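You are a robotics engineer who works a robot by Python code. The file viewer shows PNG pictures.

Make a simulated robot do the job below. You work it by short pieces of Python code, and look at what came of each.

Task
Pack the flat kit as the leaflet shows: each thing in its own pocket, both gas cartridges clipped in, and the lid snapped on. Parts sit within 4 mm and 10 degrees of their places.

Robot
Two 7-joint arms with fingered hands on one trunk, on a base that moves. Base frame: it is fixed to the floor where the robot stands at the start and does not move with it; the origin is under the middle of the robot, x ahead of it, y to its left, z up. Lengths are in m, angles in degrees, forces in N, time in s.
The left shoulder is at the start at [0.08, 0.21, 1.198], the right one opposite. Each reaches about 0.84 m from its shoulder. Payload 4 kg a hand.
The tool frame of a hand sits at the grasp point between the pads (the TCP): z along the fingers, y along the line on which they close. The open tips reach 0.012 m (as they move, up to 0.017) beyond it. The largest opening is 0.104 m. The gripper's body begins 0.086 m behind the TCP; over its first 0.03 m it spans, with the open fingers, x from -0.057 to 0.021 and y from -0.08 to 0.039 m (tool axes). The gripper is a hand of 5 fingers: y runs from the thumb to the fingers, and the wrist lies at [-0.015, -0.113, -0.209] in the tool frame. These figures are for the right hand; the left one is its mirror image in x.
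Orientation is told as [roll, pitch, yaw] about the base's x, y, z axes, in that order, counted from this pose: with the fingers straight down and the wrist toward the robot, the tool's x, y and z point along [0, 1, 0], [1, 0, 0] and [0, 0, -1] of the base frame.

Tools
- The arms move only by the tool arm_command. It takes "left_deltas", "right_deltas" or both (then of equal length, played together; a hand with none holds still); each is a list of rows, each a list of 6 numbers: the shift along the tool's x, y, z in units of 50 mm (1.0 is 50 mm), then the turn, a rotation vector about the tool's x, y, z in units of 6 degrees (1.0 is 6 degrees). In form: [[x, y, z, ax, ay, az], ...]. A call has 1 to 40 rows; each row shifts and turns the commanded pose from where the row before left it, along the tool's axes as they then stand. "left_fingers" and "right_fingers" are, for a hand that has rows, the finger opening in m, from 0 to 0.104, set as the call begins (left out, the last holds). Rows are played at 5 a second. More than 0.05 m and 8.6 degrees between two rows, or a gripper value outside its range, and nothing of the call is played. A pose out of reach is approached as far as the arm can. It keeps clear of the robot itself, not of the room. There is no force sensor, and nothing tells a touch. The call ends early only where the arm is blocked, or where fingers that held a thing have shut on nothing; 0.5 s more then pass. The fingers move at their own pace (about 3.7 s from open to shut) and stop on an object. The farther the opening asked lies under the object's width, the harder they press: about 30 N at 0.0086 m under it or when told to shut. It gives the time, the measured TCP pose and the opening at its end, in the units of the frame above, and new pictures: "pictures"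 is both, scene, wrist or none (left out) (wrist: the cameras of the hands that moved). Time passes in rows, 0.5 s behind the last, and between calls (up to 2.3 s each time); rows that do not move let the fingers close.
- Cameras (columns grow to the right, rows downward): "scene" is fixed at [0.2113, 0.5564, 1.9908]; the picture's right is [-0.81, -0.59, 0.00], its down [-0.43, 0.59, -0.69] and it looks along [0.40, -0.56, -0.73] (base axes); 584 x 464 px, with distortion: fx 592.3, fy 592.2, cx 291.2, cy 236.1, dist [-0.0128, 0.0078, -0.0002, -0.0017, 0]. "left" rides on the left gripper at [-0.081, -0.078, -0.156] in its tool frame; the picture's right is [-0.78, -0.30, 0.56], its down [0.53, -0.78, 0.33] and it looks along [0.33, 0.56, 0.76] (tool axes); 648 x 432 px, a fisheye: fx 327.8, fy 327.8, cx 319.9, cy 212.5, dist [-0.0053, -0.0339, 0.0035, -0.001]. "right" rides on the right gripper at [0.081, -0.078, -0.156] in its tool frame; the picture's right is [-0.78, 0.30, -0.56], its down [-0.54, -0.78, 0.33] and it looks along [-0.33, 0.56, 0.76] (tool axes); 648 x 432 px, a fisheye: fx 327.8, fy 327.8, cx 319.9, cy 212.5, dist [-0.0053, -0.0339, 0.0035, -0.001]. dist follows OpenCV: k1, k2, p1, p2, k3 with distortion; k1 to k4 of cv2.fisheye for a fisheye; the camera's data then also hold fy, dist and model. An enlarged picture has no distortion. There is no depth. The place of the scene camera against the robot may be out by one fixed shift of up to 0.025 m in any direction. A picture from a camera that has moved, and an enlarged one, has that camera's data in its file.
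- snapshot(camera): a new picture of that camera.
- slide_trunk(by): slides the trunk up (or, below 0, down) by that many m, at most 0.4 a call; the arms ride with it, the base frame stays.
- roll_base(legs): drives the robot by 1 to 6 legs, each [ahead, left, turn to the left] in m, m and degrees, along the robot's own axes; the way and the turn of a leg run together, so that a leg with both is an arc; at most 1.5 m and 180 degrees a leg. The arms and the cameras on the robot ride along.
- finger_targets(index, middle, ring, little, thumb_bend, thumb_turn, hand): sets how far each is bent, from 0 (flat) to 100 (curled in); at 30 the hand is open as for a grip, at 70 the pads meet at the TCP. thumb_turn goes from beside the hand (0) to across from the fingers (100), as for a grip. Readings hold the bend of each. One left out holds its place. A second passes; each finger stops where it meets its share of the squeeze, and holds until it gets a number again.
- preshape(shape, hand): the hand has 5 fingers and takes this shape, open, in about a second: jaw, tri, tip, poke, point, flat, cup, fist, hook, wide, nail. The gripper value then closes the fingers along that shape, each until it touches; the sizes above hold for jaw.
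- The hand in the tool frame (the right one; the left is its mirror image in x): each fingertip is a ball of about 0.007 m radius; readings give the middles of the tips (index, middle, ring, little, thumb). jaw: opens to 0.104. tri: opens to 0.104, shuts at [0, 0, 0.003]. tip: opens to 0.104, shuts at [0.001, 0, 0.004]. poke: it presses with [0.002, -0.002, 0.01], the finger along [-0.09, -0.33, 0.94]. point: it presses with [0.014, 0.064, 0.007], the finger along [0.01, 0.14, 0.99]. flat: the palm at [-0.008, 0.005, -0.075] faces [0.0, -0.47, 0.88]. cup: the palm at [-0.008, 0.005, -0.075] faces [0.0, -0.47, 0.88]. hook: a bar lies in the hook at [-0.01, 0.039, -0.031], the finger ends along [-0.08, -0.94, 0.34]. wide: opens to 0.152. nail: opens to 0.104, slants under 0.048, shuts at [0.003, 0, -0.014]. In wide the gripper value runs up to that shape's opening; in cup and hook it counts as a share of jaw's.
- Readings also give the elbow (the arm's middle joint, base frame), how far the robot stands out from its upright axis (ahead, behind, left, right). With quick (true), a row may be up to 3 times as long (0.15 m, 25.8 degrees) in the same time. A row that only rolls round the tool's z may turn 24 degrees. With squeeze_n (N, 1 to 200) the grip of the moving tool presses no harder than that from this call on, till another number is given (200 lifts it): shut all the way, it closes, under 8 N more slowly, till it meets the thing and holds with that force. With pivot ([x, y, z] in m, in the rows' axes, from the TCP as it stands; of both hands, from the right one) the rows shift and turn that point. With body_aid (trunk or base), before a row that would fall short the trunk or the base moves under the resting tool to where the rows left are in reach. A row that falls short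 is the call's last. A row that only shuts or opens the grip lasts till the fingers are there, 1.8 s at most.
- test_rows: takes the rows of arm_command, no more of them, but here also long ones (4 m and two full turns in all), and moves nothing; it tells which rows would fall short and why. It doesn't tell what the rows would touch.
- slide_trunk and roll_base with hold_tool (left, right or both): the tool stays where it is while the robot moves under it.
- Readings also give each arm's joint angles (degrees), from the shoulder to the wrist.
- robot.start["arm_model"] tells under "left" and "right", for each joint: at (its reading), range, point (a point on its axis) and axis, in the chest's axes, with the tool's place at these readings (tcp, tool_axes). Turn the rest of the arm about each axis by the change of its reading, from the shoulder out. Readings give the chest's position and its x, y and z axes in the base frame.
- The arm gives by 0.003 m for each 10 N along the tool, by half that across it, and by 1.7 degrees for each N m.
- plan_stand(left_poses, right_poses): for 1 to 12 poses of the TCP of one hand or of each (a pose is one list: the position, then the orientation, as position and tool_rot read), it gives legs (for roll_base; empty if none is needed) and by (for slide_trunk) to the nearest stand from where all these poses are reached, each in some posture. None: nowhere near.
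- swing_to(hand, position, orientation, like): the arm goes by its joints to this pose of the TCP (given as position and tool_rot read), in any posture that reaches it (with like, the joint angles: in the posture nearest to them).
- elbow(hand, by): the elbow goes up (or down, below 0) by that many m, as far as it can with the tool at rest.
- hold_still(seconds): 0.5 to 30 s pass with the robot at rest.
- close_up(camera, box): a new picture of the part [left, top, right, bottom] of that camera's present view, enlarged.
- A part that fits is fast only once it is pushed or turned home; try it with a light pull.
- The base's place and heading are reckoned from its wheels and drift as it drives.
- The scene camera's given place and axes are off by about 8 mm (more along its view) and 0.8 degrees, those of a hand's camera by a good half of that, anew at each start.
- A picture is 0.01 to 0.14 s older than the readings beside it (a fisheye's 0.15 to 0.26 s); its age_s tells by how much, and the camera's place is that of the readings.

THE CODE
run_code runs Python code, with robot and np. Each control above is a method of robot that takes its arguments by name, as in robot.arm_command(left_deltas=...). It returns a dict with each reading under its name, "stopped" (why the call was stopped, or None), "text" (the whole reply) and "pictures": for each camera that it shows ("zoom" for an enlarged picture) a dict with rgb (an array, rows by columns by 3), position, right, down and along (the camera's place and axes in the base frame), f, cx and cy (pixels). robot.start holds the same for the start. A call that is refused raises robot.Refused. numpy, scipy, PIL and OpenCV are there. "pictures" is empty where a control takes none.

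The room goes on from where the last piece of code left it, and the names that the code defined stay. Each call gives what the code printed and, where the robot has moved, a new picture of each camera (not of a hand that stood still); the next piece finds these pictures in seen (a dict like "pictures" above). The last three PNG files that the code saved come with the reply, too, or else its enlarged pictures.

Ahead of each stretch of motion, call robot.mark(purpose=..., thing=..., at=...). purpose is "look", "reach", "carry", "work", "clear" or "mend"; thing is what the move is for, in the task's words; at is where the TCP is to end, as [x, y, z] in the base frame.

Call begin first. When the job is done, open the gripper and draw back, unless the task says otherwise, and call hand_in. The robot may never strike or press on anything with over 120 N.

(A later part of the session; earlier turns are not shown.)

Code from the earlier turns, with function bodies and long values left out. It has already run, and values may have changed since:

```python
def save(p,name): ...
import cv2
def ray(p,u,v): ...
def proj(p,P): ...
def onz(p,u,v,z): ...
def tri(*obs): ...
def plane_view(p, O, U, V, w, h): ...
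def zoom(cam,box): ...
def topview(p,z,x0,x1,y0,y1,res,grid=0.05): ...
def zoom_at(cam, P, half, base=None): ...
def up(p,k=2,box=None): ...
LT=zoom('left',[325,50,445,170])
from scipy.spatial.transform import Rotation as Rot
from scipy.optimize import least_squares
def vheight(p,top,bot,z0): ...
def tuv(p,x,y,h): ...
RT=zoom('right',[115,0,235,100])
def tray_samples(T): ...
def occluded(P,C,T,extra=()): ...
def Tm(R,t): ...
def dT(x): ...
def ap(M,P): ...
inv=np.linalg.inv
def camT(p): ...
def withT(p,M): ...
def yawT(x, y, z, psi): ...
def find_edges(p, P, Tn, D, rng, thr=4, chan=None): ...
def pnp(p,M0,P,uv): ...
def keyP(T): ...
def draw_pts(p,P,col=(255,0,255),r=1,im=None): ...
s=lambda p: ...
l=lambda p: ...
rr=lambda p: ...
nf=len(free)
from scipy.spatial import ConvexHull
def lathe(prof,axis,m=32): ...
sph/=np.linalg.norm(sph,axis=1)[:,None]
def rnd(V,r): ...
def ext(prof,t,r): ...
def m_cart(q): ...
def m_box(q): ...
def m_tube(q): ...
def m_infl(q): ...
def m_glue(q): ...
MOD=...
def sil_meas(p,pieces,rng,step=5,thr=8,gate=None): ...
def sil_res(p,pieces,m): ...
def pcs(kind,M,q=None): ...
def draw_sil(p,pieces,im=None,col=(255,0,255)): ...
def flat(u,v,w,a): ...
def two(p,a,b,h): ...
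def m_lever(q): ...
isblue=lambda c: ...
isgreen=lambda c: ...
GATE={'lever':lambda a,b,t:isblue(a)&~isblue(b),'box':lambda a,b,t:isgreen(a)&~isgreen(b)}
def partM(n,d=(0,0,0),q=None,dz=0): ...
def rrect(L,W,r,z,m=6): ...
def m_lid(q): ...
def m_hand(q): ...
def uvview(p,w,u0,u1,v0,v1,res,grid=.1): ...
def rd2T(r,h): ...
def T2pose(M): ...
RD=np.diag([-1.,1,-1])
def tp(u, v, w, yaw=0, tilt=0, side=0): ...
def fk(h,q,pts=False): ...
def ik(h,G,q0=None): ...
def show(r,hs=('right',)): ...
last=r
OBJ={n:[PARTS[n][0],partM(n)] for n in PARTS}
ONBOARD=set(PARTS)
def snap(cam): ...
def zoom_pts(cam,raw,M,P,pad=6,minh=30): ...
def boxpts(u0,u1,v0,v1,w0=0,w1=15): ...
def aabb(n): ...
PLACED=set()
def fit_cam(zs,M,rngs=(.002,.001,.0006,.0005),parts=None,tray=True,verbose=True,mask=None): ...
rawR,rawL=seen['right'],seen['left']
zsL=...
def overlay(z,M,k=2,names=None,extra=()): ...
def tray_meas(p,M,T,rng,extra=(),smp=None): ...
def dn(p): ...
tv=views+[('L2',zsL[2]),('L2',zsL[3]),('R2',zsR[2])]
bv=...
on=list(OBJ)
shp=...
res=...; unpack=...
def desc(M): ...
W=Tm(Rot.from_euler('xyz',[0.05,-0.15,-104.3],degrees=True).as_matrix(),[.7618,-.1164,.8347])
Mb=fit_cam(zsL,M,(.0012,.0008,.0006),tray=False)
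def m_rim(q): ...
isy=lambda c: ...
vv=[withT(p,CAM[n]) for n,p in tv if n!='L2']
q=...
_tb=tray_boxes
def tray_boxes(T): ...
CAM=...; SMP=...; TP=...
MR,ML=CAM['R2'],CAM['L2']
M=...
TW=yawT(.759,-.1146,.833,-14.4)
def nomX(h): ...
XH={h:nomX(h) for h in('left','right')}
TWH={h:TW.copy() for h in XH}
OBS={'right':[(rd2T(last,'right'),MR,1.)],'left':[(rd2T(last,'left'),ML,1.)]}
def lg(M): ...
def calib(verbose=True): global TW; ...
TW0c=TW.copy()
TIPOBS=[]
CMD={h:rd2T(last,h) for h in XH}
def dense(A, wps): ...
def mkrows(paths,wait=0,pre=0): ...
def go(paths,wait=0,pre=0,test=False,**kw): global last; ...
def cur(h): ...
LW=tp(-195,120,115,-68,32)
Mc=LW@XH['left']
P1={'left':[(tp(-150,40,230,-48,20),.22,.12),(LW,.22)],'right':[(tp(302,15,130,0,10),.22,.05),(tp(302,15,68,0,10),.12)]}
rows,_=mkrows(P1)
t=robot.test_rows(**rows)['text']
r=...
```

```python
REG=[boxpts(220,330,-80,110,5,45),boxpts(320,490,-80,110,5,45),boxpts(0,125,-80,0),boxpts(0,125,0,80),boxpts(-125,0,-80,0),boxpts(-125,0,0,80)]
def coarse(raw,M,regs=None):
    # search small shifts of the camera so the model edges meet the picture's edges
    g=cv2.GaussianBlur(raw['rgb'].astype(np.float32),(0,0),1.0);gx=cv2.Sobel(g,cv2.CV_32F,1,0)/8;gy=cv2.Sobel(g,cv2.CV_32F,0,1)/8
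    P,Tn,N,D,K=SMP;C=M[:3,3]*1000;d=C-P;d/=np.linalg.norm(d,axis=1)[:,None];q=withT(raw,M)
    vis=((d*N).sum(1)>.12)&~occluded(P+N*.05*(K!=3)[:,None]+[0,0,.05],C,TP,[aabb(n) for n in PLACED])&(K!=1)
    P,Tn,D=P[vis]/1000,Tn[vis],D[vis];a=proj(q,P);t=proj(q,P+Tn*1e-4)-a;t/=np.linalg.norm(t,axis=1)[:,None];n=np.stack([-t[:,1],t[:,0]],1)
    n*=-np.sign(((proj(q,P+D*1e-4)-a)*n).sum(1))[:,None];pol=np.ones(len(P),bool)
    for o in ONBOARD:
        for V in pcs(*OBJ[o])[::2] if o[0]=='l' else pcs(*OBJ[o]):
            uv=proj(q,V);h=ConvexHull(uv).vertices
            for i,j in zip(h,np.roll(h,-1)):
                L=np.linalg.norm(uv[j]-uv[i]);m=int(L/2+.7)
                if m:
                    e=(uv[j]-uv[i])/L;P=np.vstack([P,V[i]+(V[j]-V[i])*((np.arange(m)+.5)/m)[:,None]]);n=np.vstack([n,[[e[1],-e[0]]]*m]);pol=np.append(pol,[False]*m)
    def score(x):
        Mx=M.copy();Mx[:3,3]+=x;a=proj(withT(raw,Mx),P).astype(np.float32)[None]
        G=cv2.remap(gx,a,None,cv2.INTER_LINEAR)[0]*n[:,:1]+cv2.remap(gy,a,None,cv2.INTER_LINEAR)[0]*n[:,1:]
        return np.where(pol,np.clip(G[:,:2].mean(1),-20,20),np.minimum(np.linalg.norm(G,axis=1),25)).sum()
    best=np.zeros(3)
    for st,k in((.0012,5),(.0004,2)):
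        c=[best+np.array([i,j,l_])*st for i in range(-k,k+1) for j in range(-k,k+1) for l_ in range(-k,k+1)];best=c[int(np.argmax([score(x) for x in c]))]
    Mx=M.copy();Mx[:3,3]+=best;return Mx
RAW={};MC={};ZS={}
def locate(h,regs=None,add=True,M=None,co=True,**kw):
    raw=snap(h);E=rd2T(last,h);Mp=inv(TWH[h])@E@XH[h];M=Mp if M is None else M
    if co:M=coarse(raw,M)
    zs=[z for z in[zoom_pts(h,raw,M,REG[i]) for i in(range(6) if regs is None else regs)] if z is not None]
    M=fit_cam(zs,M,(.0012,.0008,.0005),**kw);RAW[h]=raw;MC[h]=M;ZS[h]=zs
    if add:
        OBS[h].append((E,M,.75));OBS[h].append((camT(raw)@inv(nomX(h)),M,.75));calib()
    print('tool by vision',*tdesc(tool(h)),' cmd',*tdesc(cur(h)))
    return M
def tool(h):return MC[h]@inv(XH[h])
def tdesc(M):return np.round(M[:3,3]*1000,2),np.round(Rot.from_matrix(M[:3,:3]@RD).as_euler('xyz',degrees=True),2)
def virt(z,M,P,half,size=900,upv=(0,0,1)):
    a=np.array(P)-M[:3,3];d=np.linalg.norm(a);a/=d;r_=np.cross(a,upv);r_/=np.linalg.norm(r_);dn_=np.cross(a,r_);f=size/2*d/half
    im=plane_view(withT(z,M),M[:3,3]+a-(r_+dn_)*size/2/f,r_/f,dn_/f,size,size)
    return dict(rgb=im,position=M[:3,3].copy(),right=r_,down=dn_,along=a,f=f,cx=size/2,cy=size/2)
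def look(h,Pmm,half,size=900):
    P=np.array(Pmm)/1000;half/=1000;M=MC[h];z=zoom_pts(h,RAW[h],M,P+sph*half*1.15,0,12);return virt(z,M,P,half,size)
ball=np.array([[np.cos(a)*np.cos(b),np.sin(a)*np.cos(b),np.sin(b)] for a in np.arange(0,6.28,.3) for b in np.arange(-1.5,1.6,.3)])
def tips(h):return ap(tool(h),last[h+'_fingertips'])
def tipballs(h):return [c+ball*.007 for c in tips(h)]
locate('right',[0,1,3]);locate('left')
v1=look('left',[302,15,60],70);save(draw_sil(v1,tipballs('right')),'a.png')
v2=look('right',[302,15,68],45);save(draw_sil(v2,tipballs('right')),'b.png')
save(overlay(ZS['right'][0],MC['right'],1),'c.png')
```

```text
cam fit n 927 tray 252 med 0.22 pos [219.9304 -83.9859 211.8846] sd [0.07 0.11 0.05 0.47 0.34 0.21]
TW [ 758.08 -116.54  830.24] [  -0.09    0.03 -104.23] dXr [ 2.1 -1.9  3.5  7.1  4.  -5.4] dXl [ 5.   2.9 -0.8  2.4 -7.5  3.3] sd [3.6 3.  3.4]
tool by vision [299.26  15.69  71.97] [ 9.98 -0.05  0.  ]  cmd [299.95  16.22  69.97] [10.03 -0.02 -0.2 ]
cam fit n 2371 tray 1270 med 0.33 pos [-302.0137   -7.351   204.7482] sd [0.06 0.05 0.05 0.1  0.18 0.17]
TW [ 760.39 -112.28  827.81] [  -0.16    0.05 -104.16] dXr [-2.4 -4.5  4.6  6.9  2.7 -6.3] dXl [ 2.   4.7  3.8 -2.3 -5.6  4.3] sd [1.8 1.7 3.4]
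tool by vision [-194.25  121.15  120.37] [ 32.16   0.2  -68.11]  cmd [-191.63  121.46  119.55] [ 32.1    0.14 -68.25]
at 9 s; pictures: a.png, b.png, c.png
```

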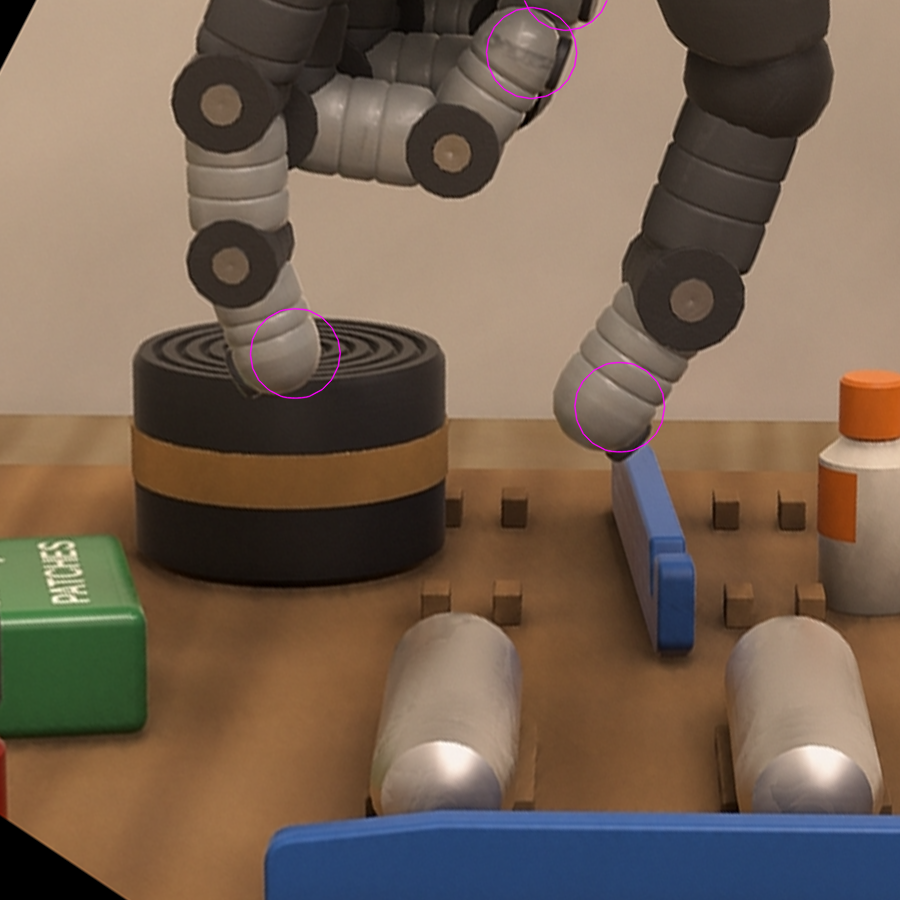

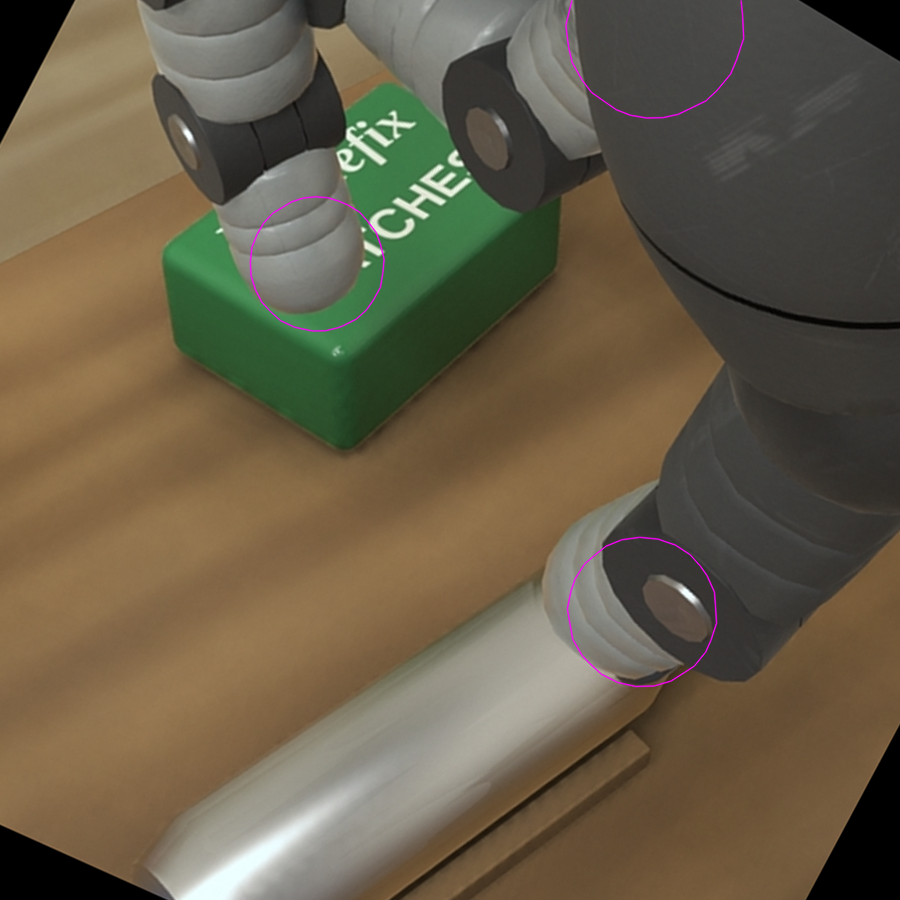

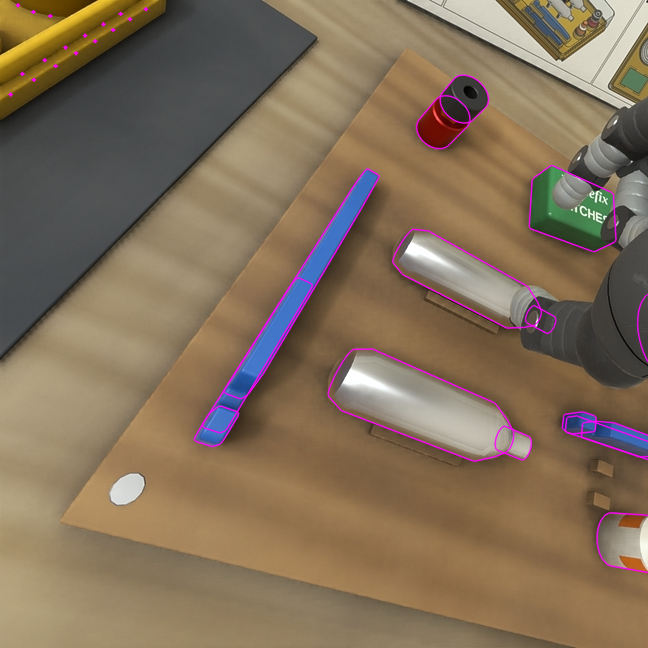

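```python
Xi,e1=tri((v1,276,351),(v2,301,252));Xt,e2=tri((v1,602,404),(v2,618,602));print(Xi,e1,Xt,e2)
TIPOBS+=[('right',np.array([0,.025,.004]),ap(inv(MC['right']),Xi),.0005),('right',np.array([0,-.026,.003]),ap(inv(MC['right']),Xt),.0007)]
calib();print(ap(inv(tool('right')),[Xi,Xt])*1000)
def anchor(h):
    d=tool(h)[:3,3]-cur(h)[:3,3];TWH[h]=TWH[h]@Tm(np.eye(3),-d);print('anchor shift',(d*1000).round(2),'tool',*tdesc(tool(h)),'cmd rot',tdesc(cur(h))[1])
anchor('right')
def pin(u,v,w,yaw=0,tilt=0,side=0,off=(0,-.5,3.6)):
    return tp(u,v,w,yaw,tilt,side)@Tm(np.eye(3),-np.array(off)/1000)
def sh(M,du=0,dv=0,dw=0):return Tm(np.eye(3),np.array([du,dv,dw])/1000)@M
G=pin(301,14.7,18.6,0,10)
go({'right':[(sh(G,dw=25),.1,.012),(G,.05)]},wait=1)
locate('right',[0,1,3]);anchor('right')
v1=look('left',[302,15,25],45);save(draw_sil(v1,tipballs('right')),'a.png')
v2=look('right',[302,15,18],55);save(draw_sil(v2,tipballs('right')+pcs(*OBJ['cF'])),'b.png');print(tips('right')[[0,4]]*1000)
```

```text
[0.3039 0.042  0.0749] [0.0002508784830244099, 0.00025087848302438953] [ 0.3025 -0.0089  0.0672] [0.00036317097751813876, 0.000363170977518125]
TW [ 758.74 -112.13  827.54] [  -0.17    0.03 -104.24] dXr [-2.8 -2.8  3.4  6.   3.4 -5.8] dXl [ 2.6  5.1  3.8 -1.9 -4.7  4.5] sd [0.8 1.2 0.9]
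[[ -0.3463  25.2421   4.1376]
 [  1.0678 -26.1475   2.8586]]
anchor shift [-0.81 -0.27  1.9 ] tool [303.57  16.37  74.6 ] [10.05 -0.05  0.01] cmd rot [10.11 -0.02 -0.18]
t 10.8 stopped None
right uvw [300.6  13.7  22.8] tilt,side,yaw [10.07  0.07  0.06] w 0.0372 tip bend [55.0, 93.0, 95.0, 96.0, 55.0, 100.0] q [60.0, 3.4, -48.0, 95.3, 23.6, -54.9, -29.2]
   tips [[-0.1, 24.8, 4.0], [-9.0, -3.0, -47.5], [-24.6, -6.5, -56.8], [-36.8, -7.6, -61.5], [0.3, -26.3, 3.1]]
   meas-cmd (tool axes, mm/mrad) [ 1.2 -0.7 -2.7 -1.1  1.4 -0.8]
cam fit n 742 tray 204 med 0.2 pos [216.956  -86.0695 161.5173] sd [0.07 0.08 0.04 0.46 0.41 0.18]
TW [ 758.8  -112.24  826.83] [  -0.2     0.   -104.27] dXr [-2.7 -3.1  3.4  4.6  2.8 -6.5] dXl [ 3.   5.5  4.1 -1.5 -4.5  4.5] sd [0.7 1.  0.8]
tool by vision [300.41  14.25  24.08] [10.12  0.03  0.05]  cmd [301.72  14.86  20.93] [10.04  0.02  0.02]
anchor shift [-1.31 -0.61  3.15] tool [300.41  14.25  24.08] [10.12  0.03  0.05] cmd rot [10.04  0.02  0.02]
[[300.488   39.3685  24.5017]
 [300.1249 -11.0943  16.4052]]
at 11 s; pictures: scene, right, a.png, b.png
```

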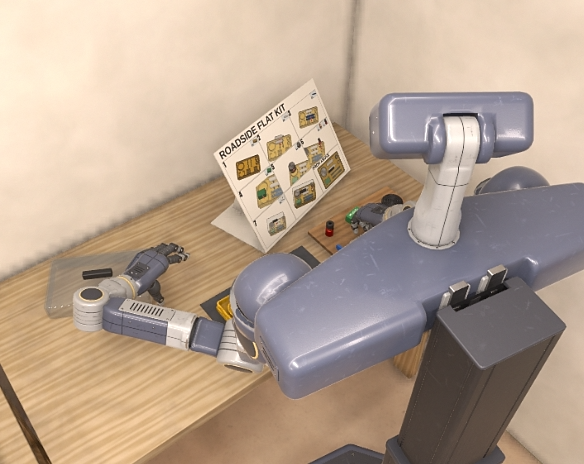

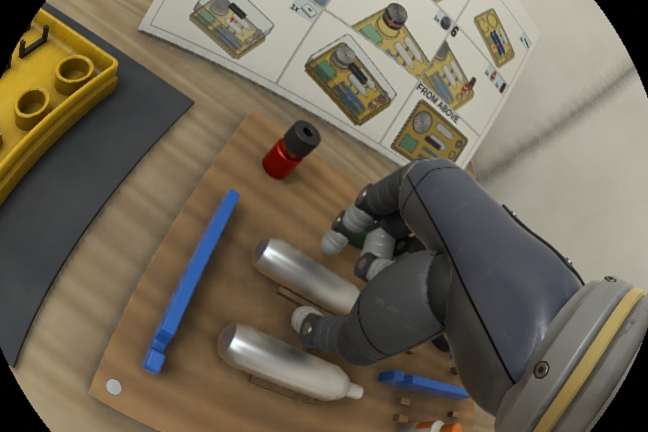

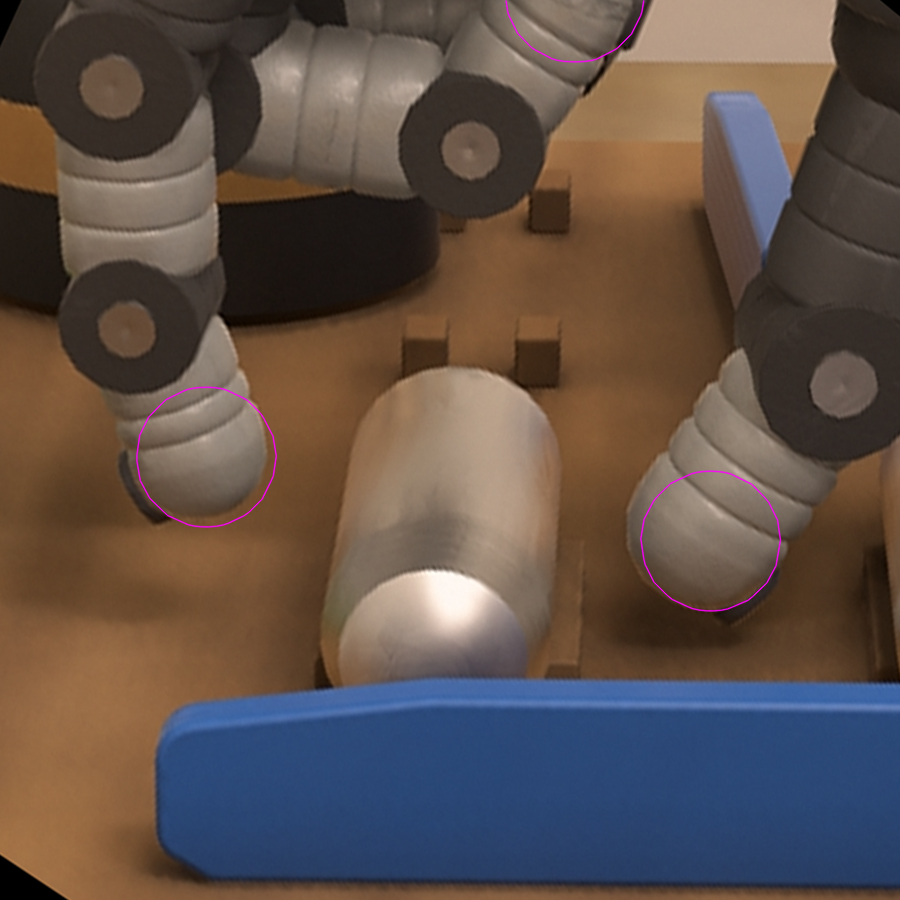

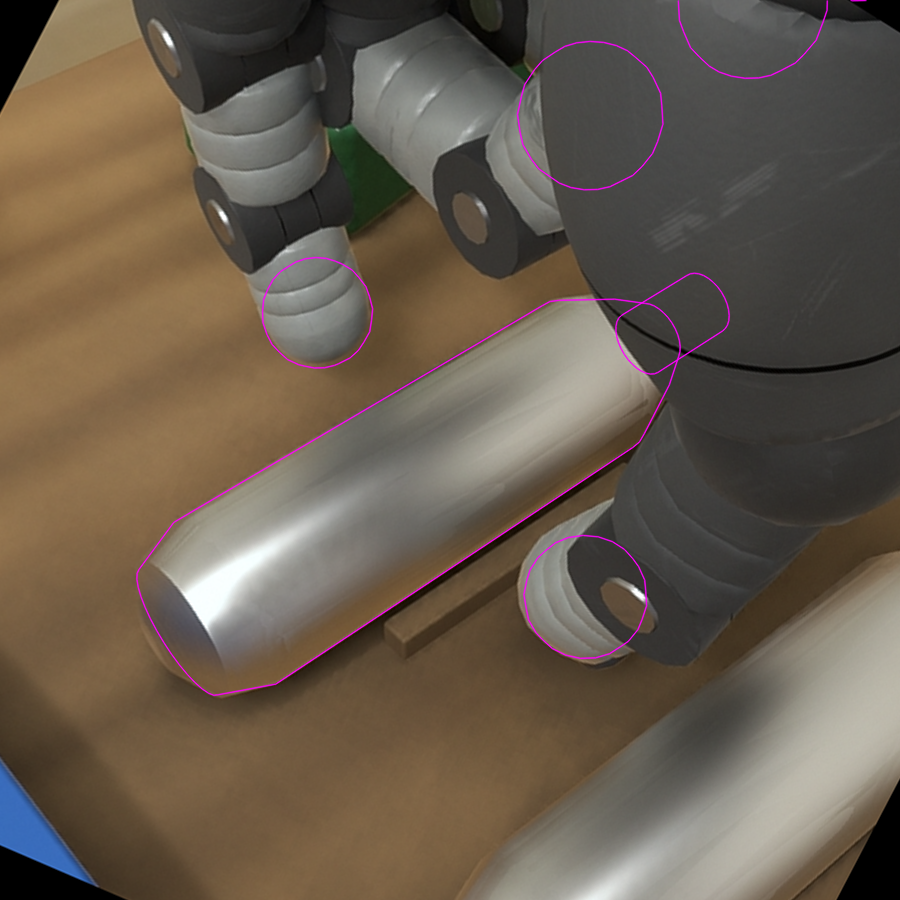

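```python
r=robot.snapshot(camera='right');print({k:v for k,v in r.items() if k not in('pictures',)});print(r['pictures']['right']['position'],RAW['right']['position'])
locate('right',[0,1,3],add=False)
```

```text
{'stopped': None, 'text': 'taken', 'taken': ''}
[ 0.6185 -0.3025  0.9893] [ 0.6185 -0.3025  0.9893]
cam fit n 742 tray 203 med 0.2 pos [216.9841 -86.0632 161.5151] sd [0.06 0.09 0.04 0.47 0.4  0.18]
tool by vision [300.42  14.25  24.07] [10.12  0.03  0.05]  cmd [300.41  14.25  24.08] [10.04  0.02  0.02]
at 11 s; pictures: 073_zoom.png, 074_zoom.png, 075_zoom.png
```

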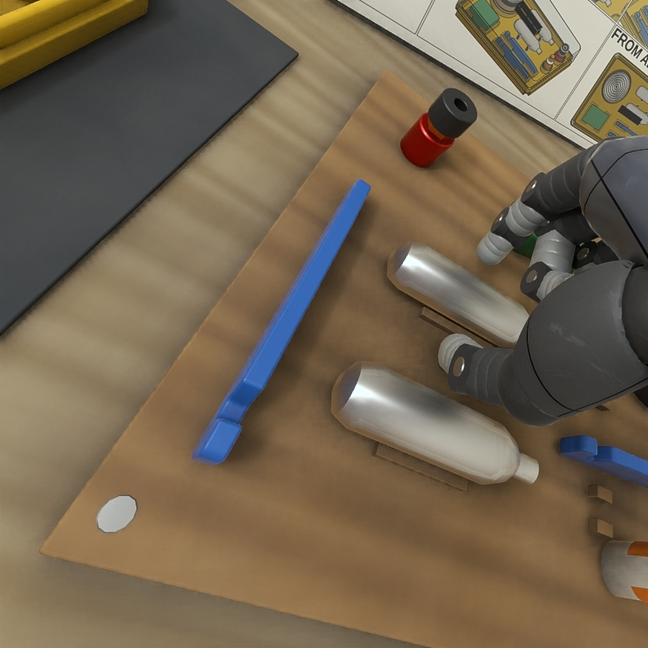

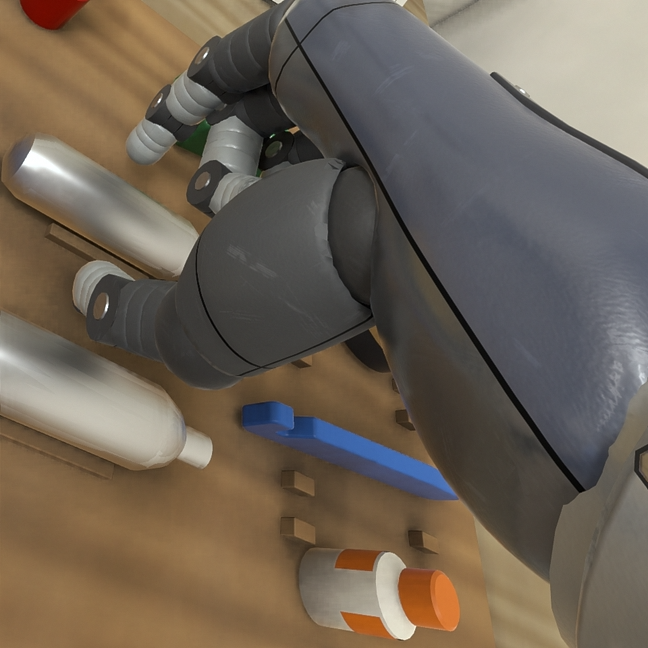

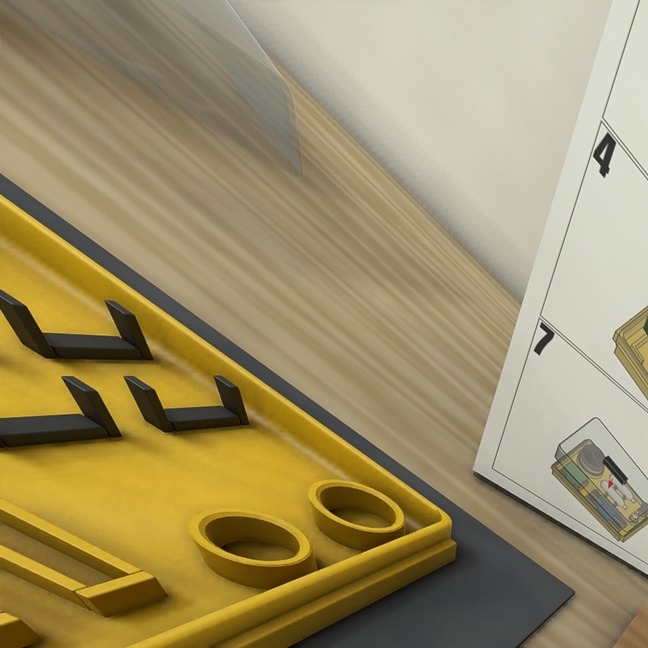

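```python
go({'right':[(G,.03)]},right_fingers=0.03)
locate('right',[0,1,3],add=False);anchor('right')
def grip(h,w,n=1,**kw):
    global last
    last=robot.arm_command(**{h+'_deltas':[[0.]*6]*n,h+'_fingers':w},**kw);show(last,(h,));return last
if abs(tool('right')[2,3]-G[2,3])<.0015:
    grip('right',0.0,squeeze_n=12)
    ONBOARD.discard('cF')
    locate('right',[0,1,3],add=False)
v1=look('left',[302,15,25],45);save(draw_sil(v1,tipballs('right')+pcs(*OBJ['cF'])),'a.png')
v2=look('right',[302,15,18],55);save(draw_sil(v2,tipballs('right')+pcs(*OBJ['cF'])),'b.png');print(tips('right')[[0,4]]*1000)
```

```text
t 11.4 stopped None
right uvw [299.5  12.8  20.7] tilt,side,yaw [10.   -0.   -0.03] w 0.0304 tip bend [63.0, 94.0, 95.0, 96.0, 59.0, 100.0] q [60.0, 3.2, -47.9, 95.1, 23.7, -54.7, -29.5]
   tips [[1.1, 17.0, 2.5], [-9.7, -3.6, -48.2], [-24.6, -6.5, -56.8], [-36.8, -7.6, -61.5], [0.4, -18.0, 2.5]]
   meas-cmd (tool axes, mm/mrad) [ 2.8 -2.  -2.  -0.  -0.2  0.6]
cam fit n 722 tray 198 med 0.21 pos [217.3751 -86.8131 158.2469] sd [0.07 0.09 0.04 0.49 0.41 0.19]
tool by vision [300.88  13.49  20.83] [10.14  0.02  0.02]  cmd [301.    14.57  22.23] [10.  0.  0.]
anchor shift [-0.12 -1.07 -1.4 ] tool [300.88  13.49  20.83] [10.14  0.02  0.02] cmd rot [10.  0.  0.]
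t 12.4 stopped None
right uvw [299.5  12.8  20.7] tilt,side,yaw [10.   -0.   -0.03] w 0.0219 tip bend [64.0, 97.0, 99.0, 100.0, 62.0, 100.0] q [60.0, 3.2, -47.9, 95.1, 23.7, -54.7, -29.5]
   tips [[-0.1, 14.8, 3.0], [-8.1, -3.9, -52.0], [-25.3, -8.6, -60.9], [-36.9, -7.2, -67.0], [0.6, -15.5, 2.4]]
cam fit n 606 tray 194 med 0.23 pos [217.3684 -86.6965 158.0785] sd [0.07 0.09 0.04 0.48 0.42 0.18]
tool by vision [300.9   13.61  20.68] [10.13  0.01  0.03]  cmd [300.88  13.49  20.83] [10.  0.  0.]
[[300.9926  28.7074  20.3291]
 [300.3081  -1.2263  15.5915]]
at 12 s; pictures: scene, right, a.png, b.png
```

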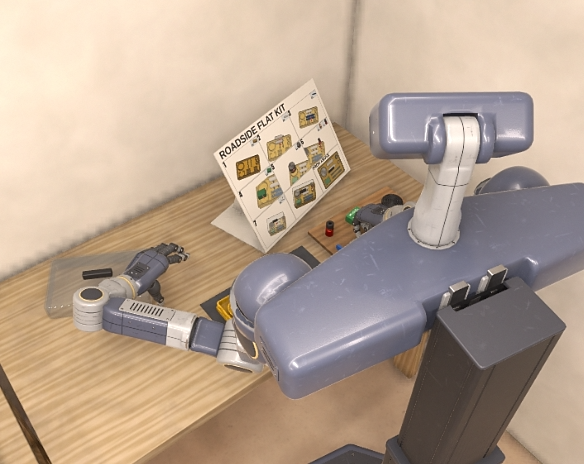

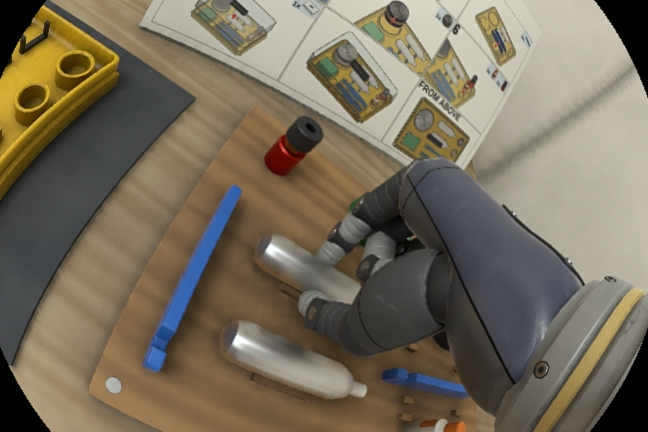

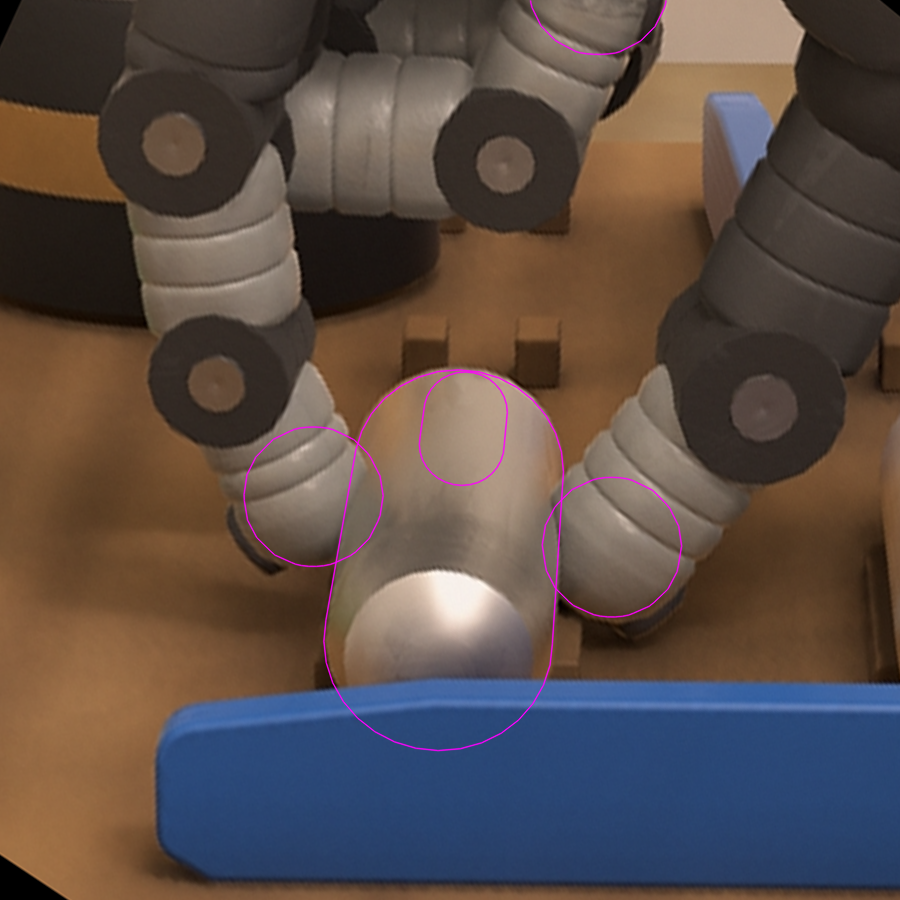

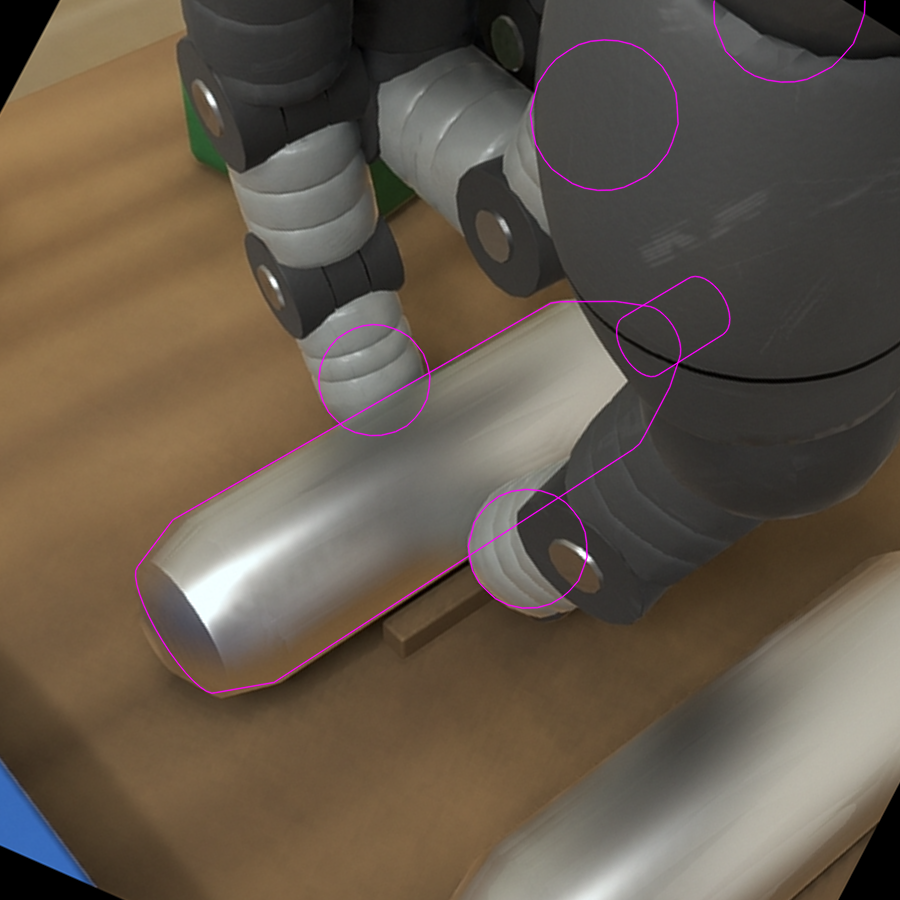

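```python
def m_cart(q):return [lathe([(-45,.5),(-44.2,4.5),(-q['L']+q['a'],q['ra']),(-q['L']+q['b'],q['r']),(q['c'],q['r']),(25.5,9.6),(q['d'],q['rd']),(q['e'],q['rn'])],'x'),lathe([(q['e']-3,q['rn']),(q['L'],q['rn'])],'x')]
MOD['cart']=(m_cart,dict(MOD['cart'][1],r=11))
def capsules(h='right'):
    t=np.array(last[h+'_fingertips'])*1000;C=[]
    for f in t[:4]:
        if f[2]>-25:C+=[(f,f+[0,11,-11],8.5),(f+[0,11,-11],f+[0,17,-34],9.5)]
    f=t[4];C+=[(f,f+[0,-13,-17],10),(f+[0,-13,-17],np.array([0,-38,-52]),11.5),(np.array([0,-35,-65]),np.array([0,-35,-100]),17)]
    T=tool(h);return [(ap(T,(a+(b-a)*s_)/1000),r_/1000) for a,b,r_ in C for s_ in np.linspace(0,1,5)]
def fmask_px(p,uv,h='right'):
    m=np.zeros(len(uv),bool);d=np.stack([(uv[:,0]-p['cx'])/p['f'],(uv[:,1]-p['cy'])/p['f'],np.ones(len(uv))],1)@np.stack([p['right'],p['down'],p['along']]);d/=np.linalg.norm(d,axis=1)[:,None]
    for c,r_ in capsules(h):m|=np.linalg.norm(np.cross(d,c-p['position']),axis=1)<r_
    return m
def fit_obj(n,vs,M=None,rngs=(.002,.001,.0006,.0004),prior=(.05,.05,.05,.05,.05,.05),h='right',verbose=True):
    kind=OBJ[n][0];M=OBJ[n][1] if M is None else M;M0=M.copy();pr=np.array(prior,float)
    if kind=='cart':pr[3]=50
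    if kind in('tube','infl','glue'):pr[5]=50
    sc=np.array([1000]*3+[57.3]*3)
    for rng in rngs:
        ms=[]
        for p in vs:
            m=sil_meas(p,pcs(kind,M),rng,5,thr=4,gate=GATE.get(kind));k=~fmask_px(p,m[1],h);ms.append(tuple(a[k] for a in m))
        r=least_squares(lambda x:np.concatenate([sil_res(p,pcs(kind,M@dT(x/sc)),m) for p,m in zip(vs,ms)]+[lg(inv(M0)@M@dT(x/sc))*sc*pr]),np.zeros(6),loss='soft_l1',f_scale=.4,max_nfev=40);M=M@dT(r.x/sc)
    if verbose:print(n,*desc(M),[len(m[0]) for m in ms],'med',np.median(abs(r.fun)).round(2))
    return M
def views_of(n,half,M=None,size=700):
    M=OBJ[n][1] if M is None else M;V=np.concatenate(pcs(OBJ[n][0],M));c=(V.min(0)+V.max(0))*500
    return [look('left',c,half[0],size),look('right',c,half[1],size)]
def showv(vs,pieces,name='a.png',extra=()):
    ims=[]
    for v_ in vs:
        im=draw_sil(v_,pieces)
        if len(extra):im=draw_sil(v_,extra,im,(0,255,255))
        ims.append(im)
    save(np.hstack(ims),name)
vs=views_of('cF',(40,55));OBJ['cF'][1]=fit_obj('cF',vs,rngs=(.001,.0006,.0004))
INH=inv(tool('right'))@OBJ['cF'][1];print('in hand',*desc(INH))
anchor('right')
def tool_for(Mobj):return Mobj@inv(INH)
HOME={'cF':flat(.01905,.0503,.014,0),'cN':flat(.01905,.0103,.014,0)}
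Gp=tool_for(HOME['cF']);Gp[:3,:3]=cur('right')[:3,:3];print(tdesc(Gp))
robot.mark(purpose='carry',thing='gas cartridge',at=ap(TW,Gp[:3,3]).tolist())
c0=cur('right')
go({'right':[(sh(c0,dw=60),.08,(.035,.06)),(sh(Gp,dw=62),.2,(.06,.03)),(sh(Gp,dw=17),.08)]},wait=1)
locate('right',[2,3,4,5]);locate('left',[0,2,3,4,5],add=False,M=MC['left'])
vs=views_of('cF',(45,60),tool('right')@INH);OBJ['cF'][1]=fit_obj('cF',vs,tool('right')@INH);print('in hand',*desc(inv(tool('right'))@OBJ['cF'][1]))
showv(vs,pcs(*OBJ['cF']))
```

```text
cF [304.03  14.79  15.97] [-0.   -0.12  0.28] [79, 102] med 0.3
in hand [-3.13  0.33  4.85] [169.87   0.08 179.73]
anchor shift [ 0.02  0.12 -0.15] tool [300.9   13.61  20.68] [10.13  0.01  0.03] cmd rot [10.  0.  0.]
(array([15.93, 49.14, 18.72]), array([10.,  0.,  0.]))
t 16.4 stopped None
right uvw [15.7 50.6 36.8] tilt,side,yaw [10.   -0.   -0.03] w 0.0214 tip bend [64.0, 100.0, 100.0, 100.0, 62.0, 100.0] q [9.2, 21.1, -64.6, 88.0, -15.5, -64.0, 50.3]
   tips [[-0.1, 14.8, 3.0], [-7.5, -3.6, -59.3], [-25.1, -5.4, -65.7], [-37.0, -5.1, -70.8], [0.6, -15.5, 2.4]]
   meas-cmd (tool axes, mm/mrad) [ 1.6  0.4 -2.7 -0.  -0.2  0.6]
cam fit n 864 tray 864 med 0.25 pos [-66.0954 -51.2685 174.0129] sd [0.11 0.12 0.08 0.7  0.62 0.37]
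TW [ 760.17 -112.26  826.96] [  -0.2     0.03 -104.45] dXr [-2.7 -3.3  3.4  3.1  2.4 -4.1] dXl [ 2.1  6.2  4.3  0.1 -3.7  5.7] sd [0.7 0.7 0.7]
tool by vision [16.69 48.97 35.99] [10.03  0.2   0.26]  cmd [17.49 49.43 33.99] [ 9.99 -0.02  0.18]
cam fit n 1513 tray 1098 med 0.26 pos [-301.5621   -8.0977  205.4148] sd [0.09 0.05 0.07 0.21 0.31 0.25]
tool by vision [-193.72  120.06  122.2 ] [ 32.13   0.21 -67.89]  cmd [-191.63  120.92  120.69] [ 32.06   0.16 -68.05]
cF [19.58 50.07 31.23] [-0.09 -1.04  0.17] [152, 121] med 0.33
in hand [-2.91  0.24  4.86] [169.87   1.24 179.87]
at 16 s; pictures: scene, right, a.png
```

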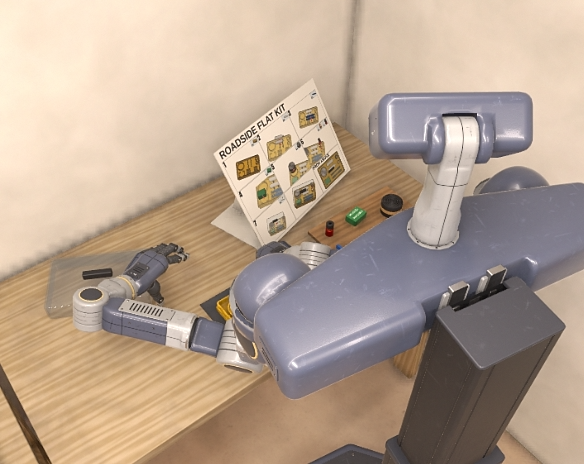

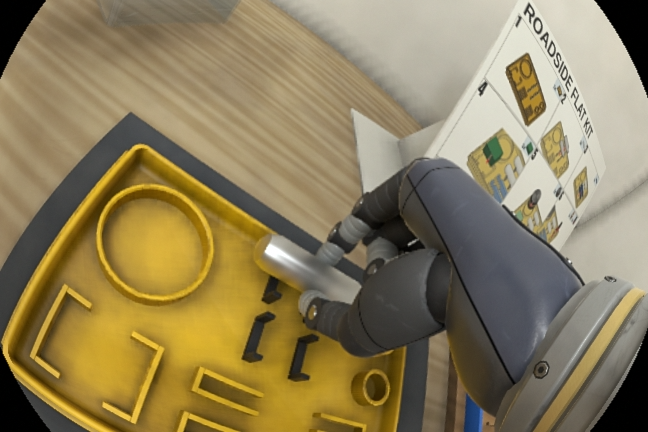

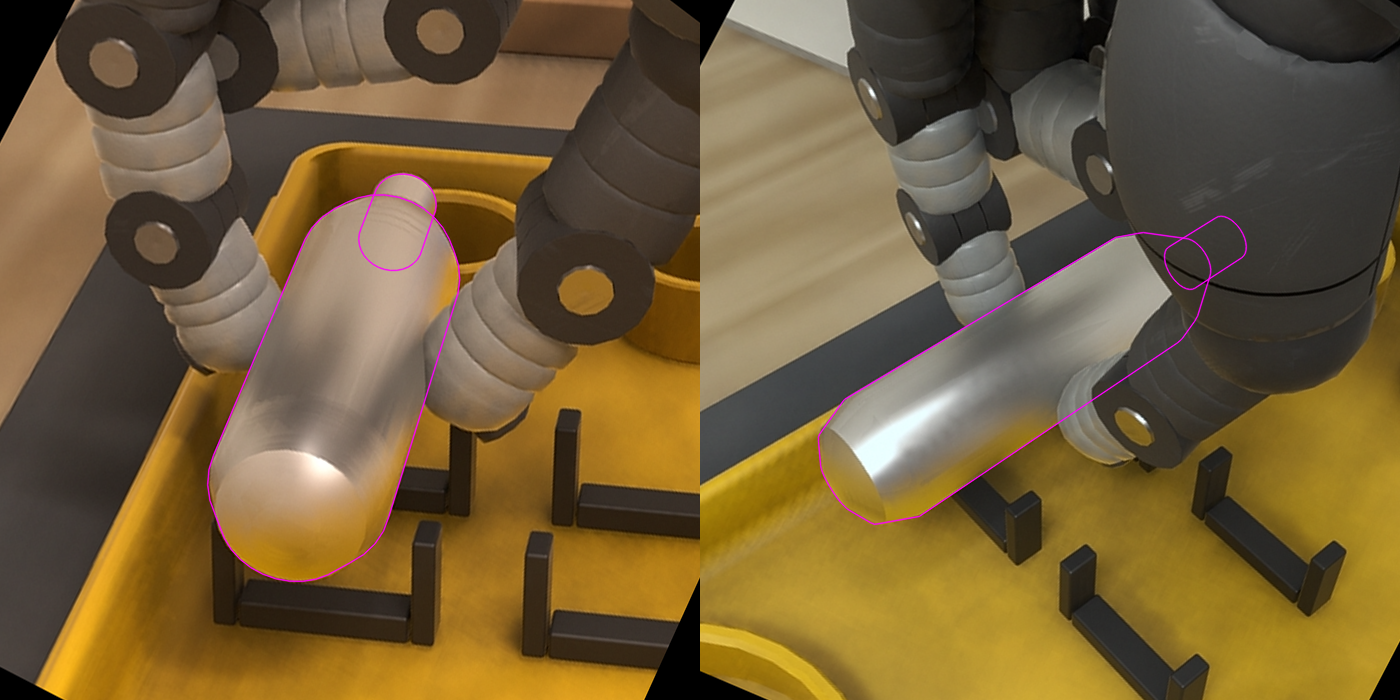

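```python
print('saddle h',vheight(vs[0],(241,594),(241,623),0.0))
HOME={'cF':flat(.01905,.0503,.015,0),'cN':flat(.01905,.0103,.015,0)}
def Rx(a):return Tm(Rot.from_euler('x',a,degrees=True).as_matrix(),[0,0,0])
INH=inv(tool('right'))@OBJ['cF'][1]
def anchor(h,full=True):
    if full:TWH[h]=CMD[h]@inv(tool(h))
    else:TWH[h]=TWH[h]@Tm(np.eye(3),cur(h)[:3,3]-tool(h)[:3,3])
anchor('right')
Gp=tool_for(HOME['cF']@Rx(5));print(tdesc(Gp))
go({'right':[(sh(Gp,dw=10),.04,.003),(sh(Gp,dw=2),.02)]})
def check(n,half=(45,60),held=True,regs=(2,3,4,5),lregs=(2,3,4,5),name='a.png',**kw):
    locate('right',regs,add=False,M=cur('right')@XH['right'],verbose=False)
    zs=[zoom_pts('left',RAW['left'],MC['left'],REG[i]) for i in lregs];MC['left']=fit_cam([z for z in zs if z is not None],coarse(snap('left'),MC['left']),(.001,.0005),verbose=False)
    M=tool('right')@INH if held else OBJ[n][1]
    vs=views_of(n,half,M);OBJ[n][1]=fit_obj(n,vs,M,**kw)
    if held:print('slip in hand (obj axes mm,deg)',*desc(inv(M)@OBJ[n][1]))
    showv(vs,pcs(*OBJ[n]),name);return vs
vs=check('cF')
```

```text
saddle h 0.004434720200326525
(array([16.25, 48.79, 19.69]), array([15.13,  1.23,  0.2 ]))
t 18.0 stopped None
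right uvw [16.6 47.3 21.8] tilt,side,yaw [15.3   0.94  0.11] w 0.0216 tip bend [63.0, 100.0, 100.0, 100.0, 62.0, 100.0] q [13.3, 14.7, -66.3, 87.2, -24.8, -55.2, 52.8]
   tips [[-0.2, 15.6, 2.7], [-7.5, -3.6, -59.3], [-25.1, -5.4, -65.7], [-37.0, -5.1, -70.8], [-0.5, -14.5, 2.0]]
   meas-cmd (tool axes, mm/mrad) [ 0.5 -1.3 -2.5 -3.6 -1.2 -0.2]
tool by vision [18.74 47.54 22.02] [15.21  1.23  0.36]  cmd [16.25 48.79 21.69] [15.13  1.23  0.2 ]
cF [21.56 49.48 17.39] [5.08 0.55 0.13] [155, 113] med 0.46
slip in hand (obj axes mm,deg) [0.03 0.42 0.02] [-0.    0.54 -0.07]
at 18 s; pictures: scene, right, a.png
```

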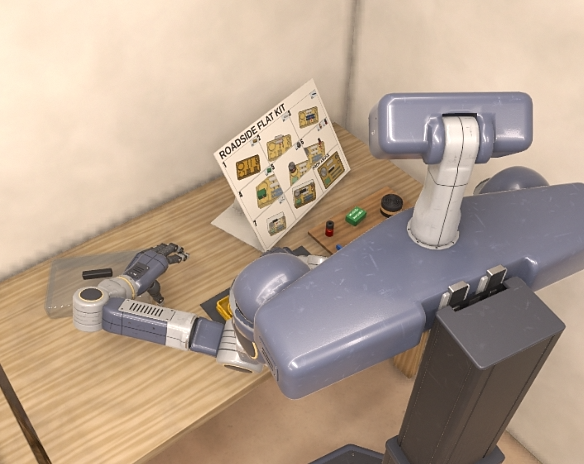

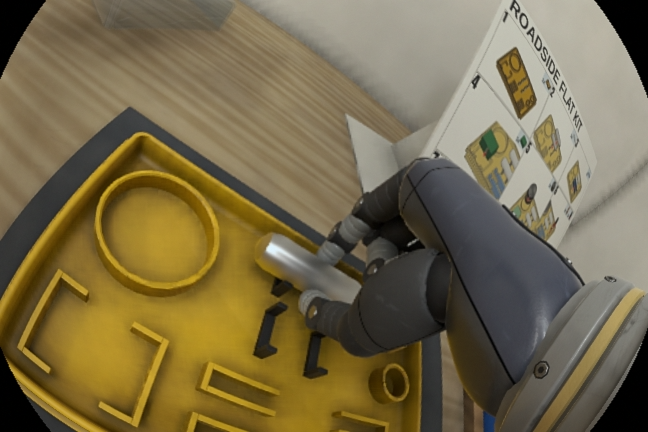

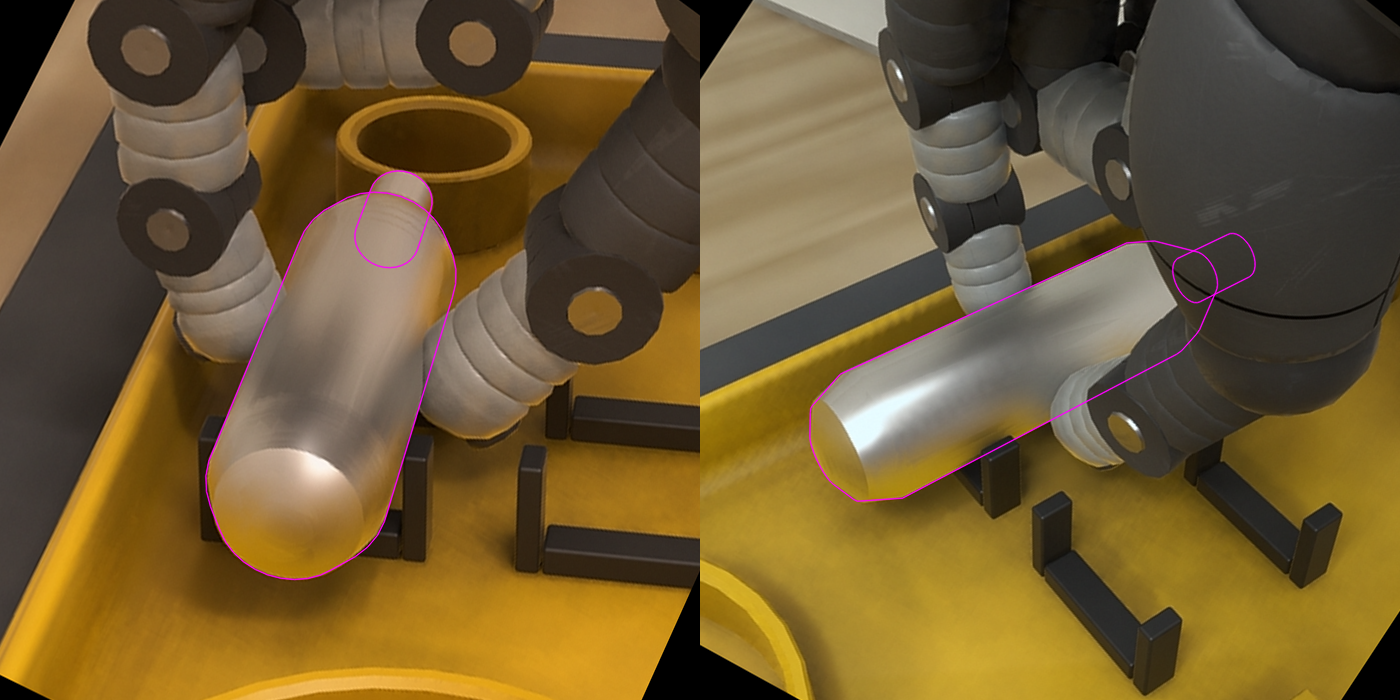

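```python
INH=inv(tool('right'))@OBJ['cF'][1];anchor('right')
c0=cur('right')
go({'right':[(sh(c0,-2.2,.9,-1),.01,.001),(sh(c0,-2.2,.9,-2.6),.01)]},squeeze_n=25,right_fingers=0.0)
vs=check('cF')
```

```text
t 18.9 stopped None
right uvw [14.5 48.6 21.1] tilt,side,yaw [15.4   0.94  0.11] w 0.0176 tip bend [63.0, 100.0, 100.0, 100.0, 63.0, 100.0] q [12.6, 15.0, -66.2, 86.6, -25.1, -55.2, 53.6]
   tips [[0.7, 14.8, 3.9], [-7.9, -3.3, -58.4], [-24.5, -4.0, -64.7], [-37.0, -5.1, -70.8], [0.2, -14.5, 2.0]]
   meas-cmd (tool axes, mm/mrad) [ 0.4 -0.4 -4.3 -5.4 -1.2 -0.2]
tool by vision [16.14 47.51 20.  ] [15.21  1.22  0.37]  cmd [16.54 48.44 19.42] [15.21  1.23  0.36]
cF [18.68 49.7  14.99] [ 5.08 -0.4  -0.19] [157, 117] med 0.6
slip in hand (obj axes mm,deg) [-0.28  0.22 -0.41] [ 0.   -0.97 -0.25]
at 19 s; pictures: scene, right, a.png
```

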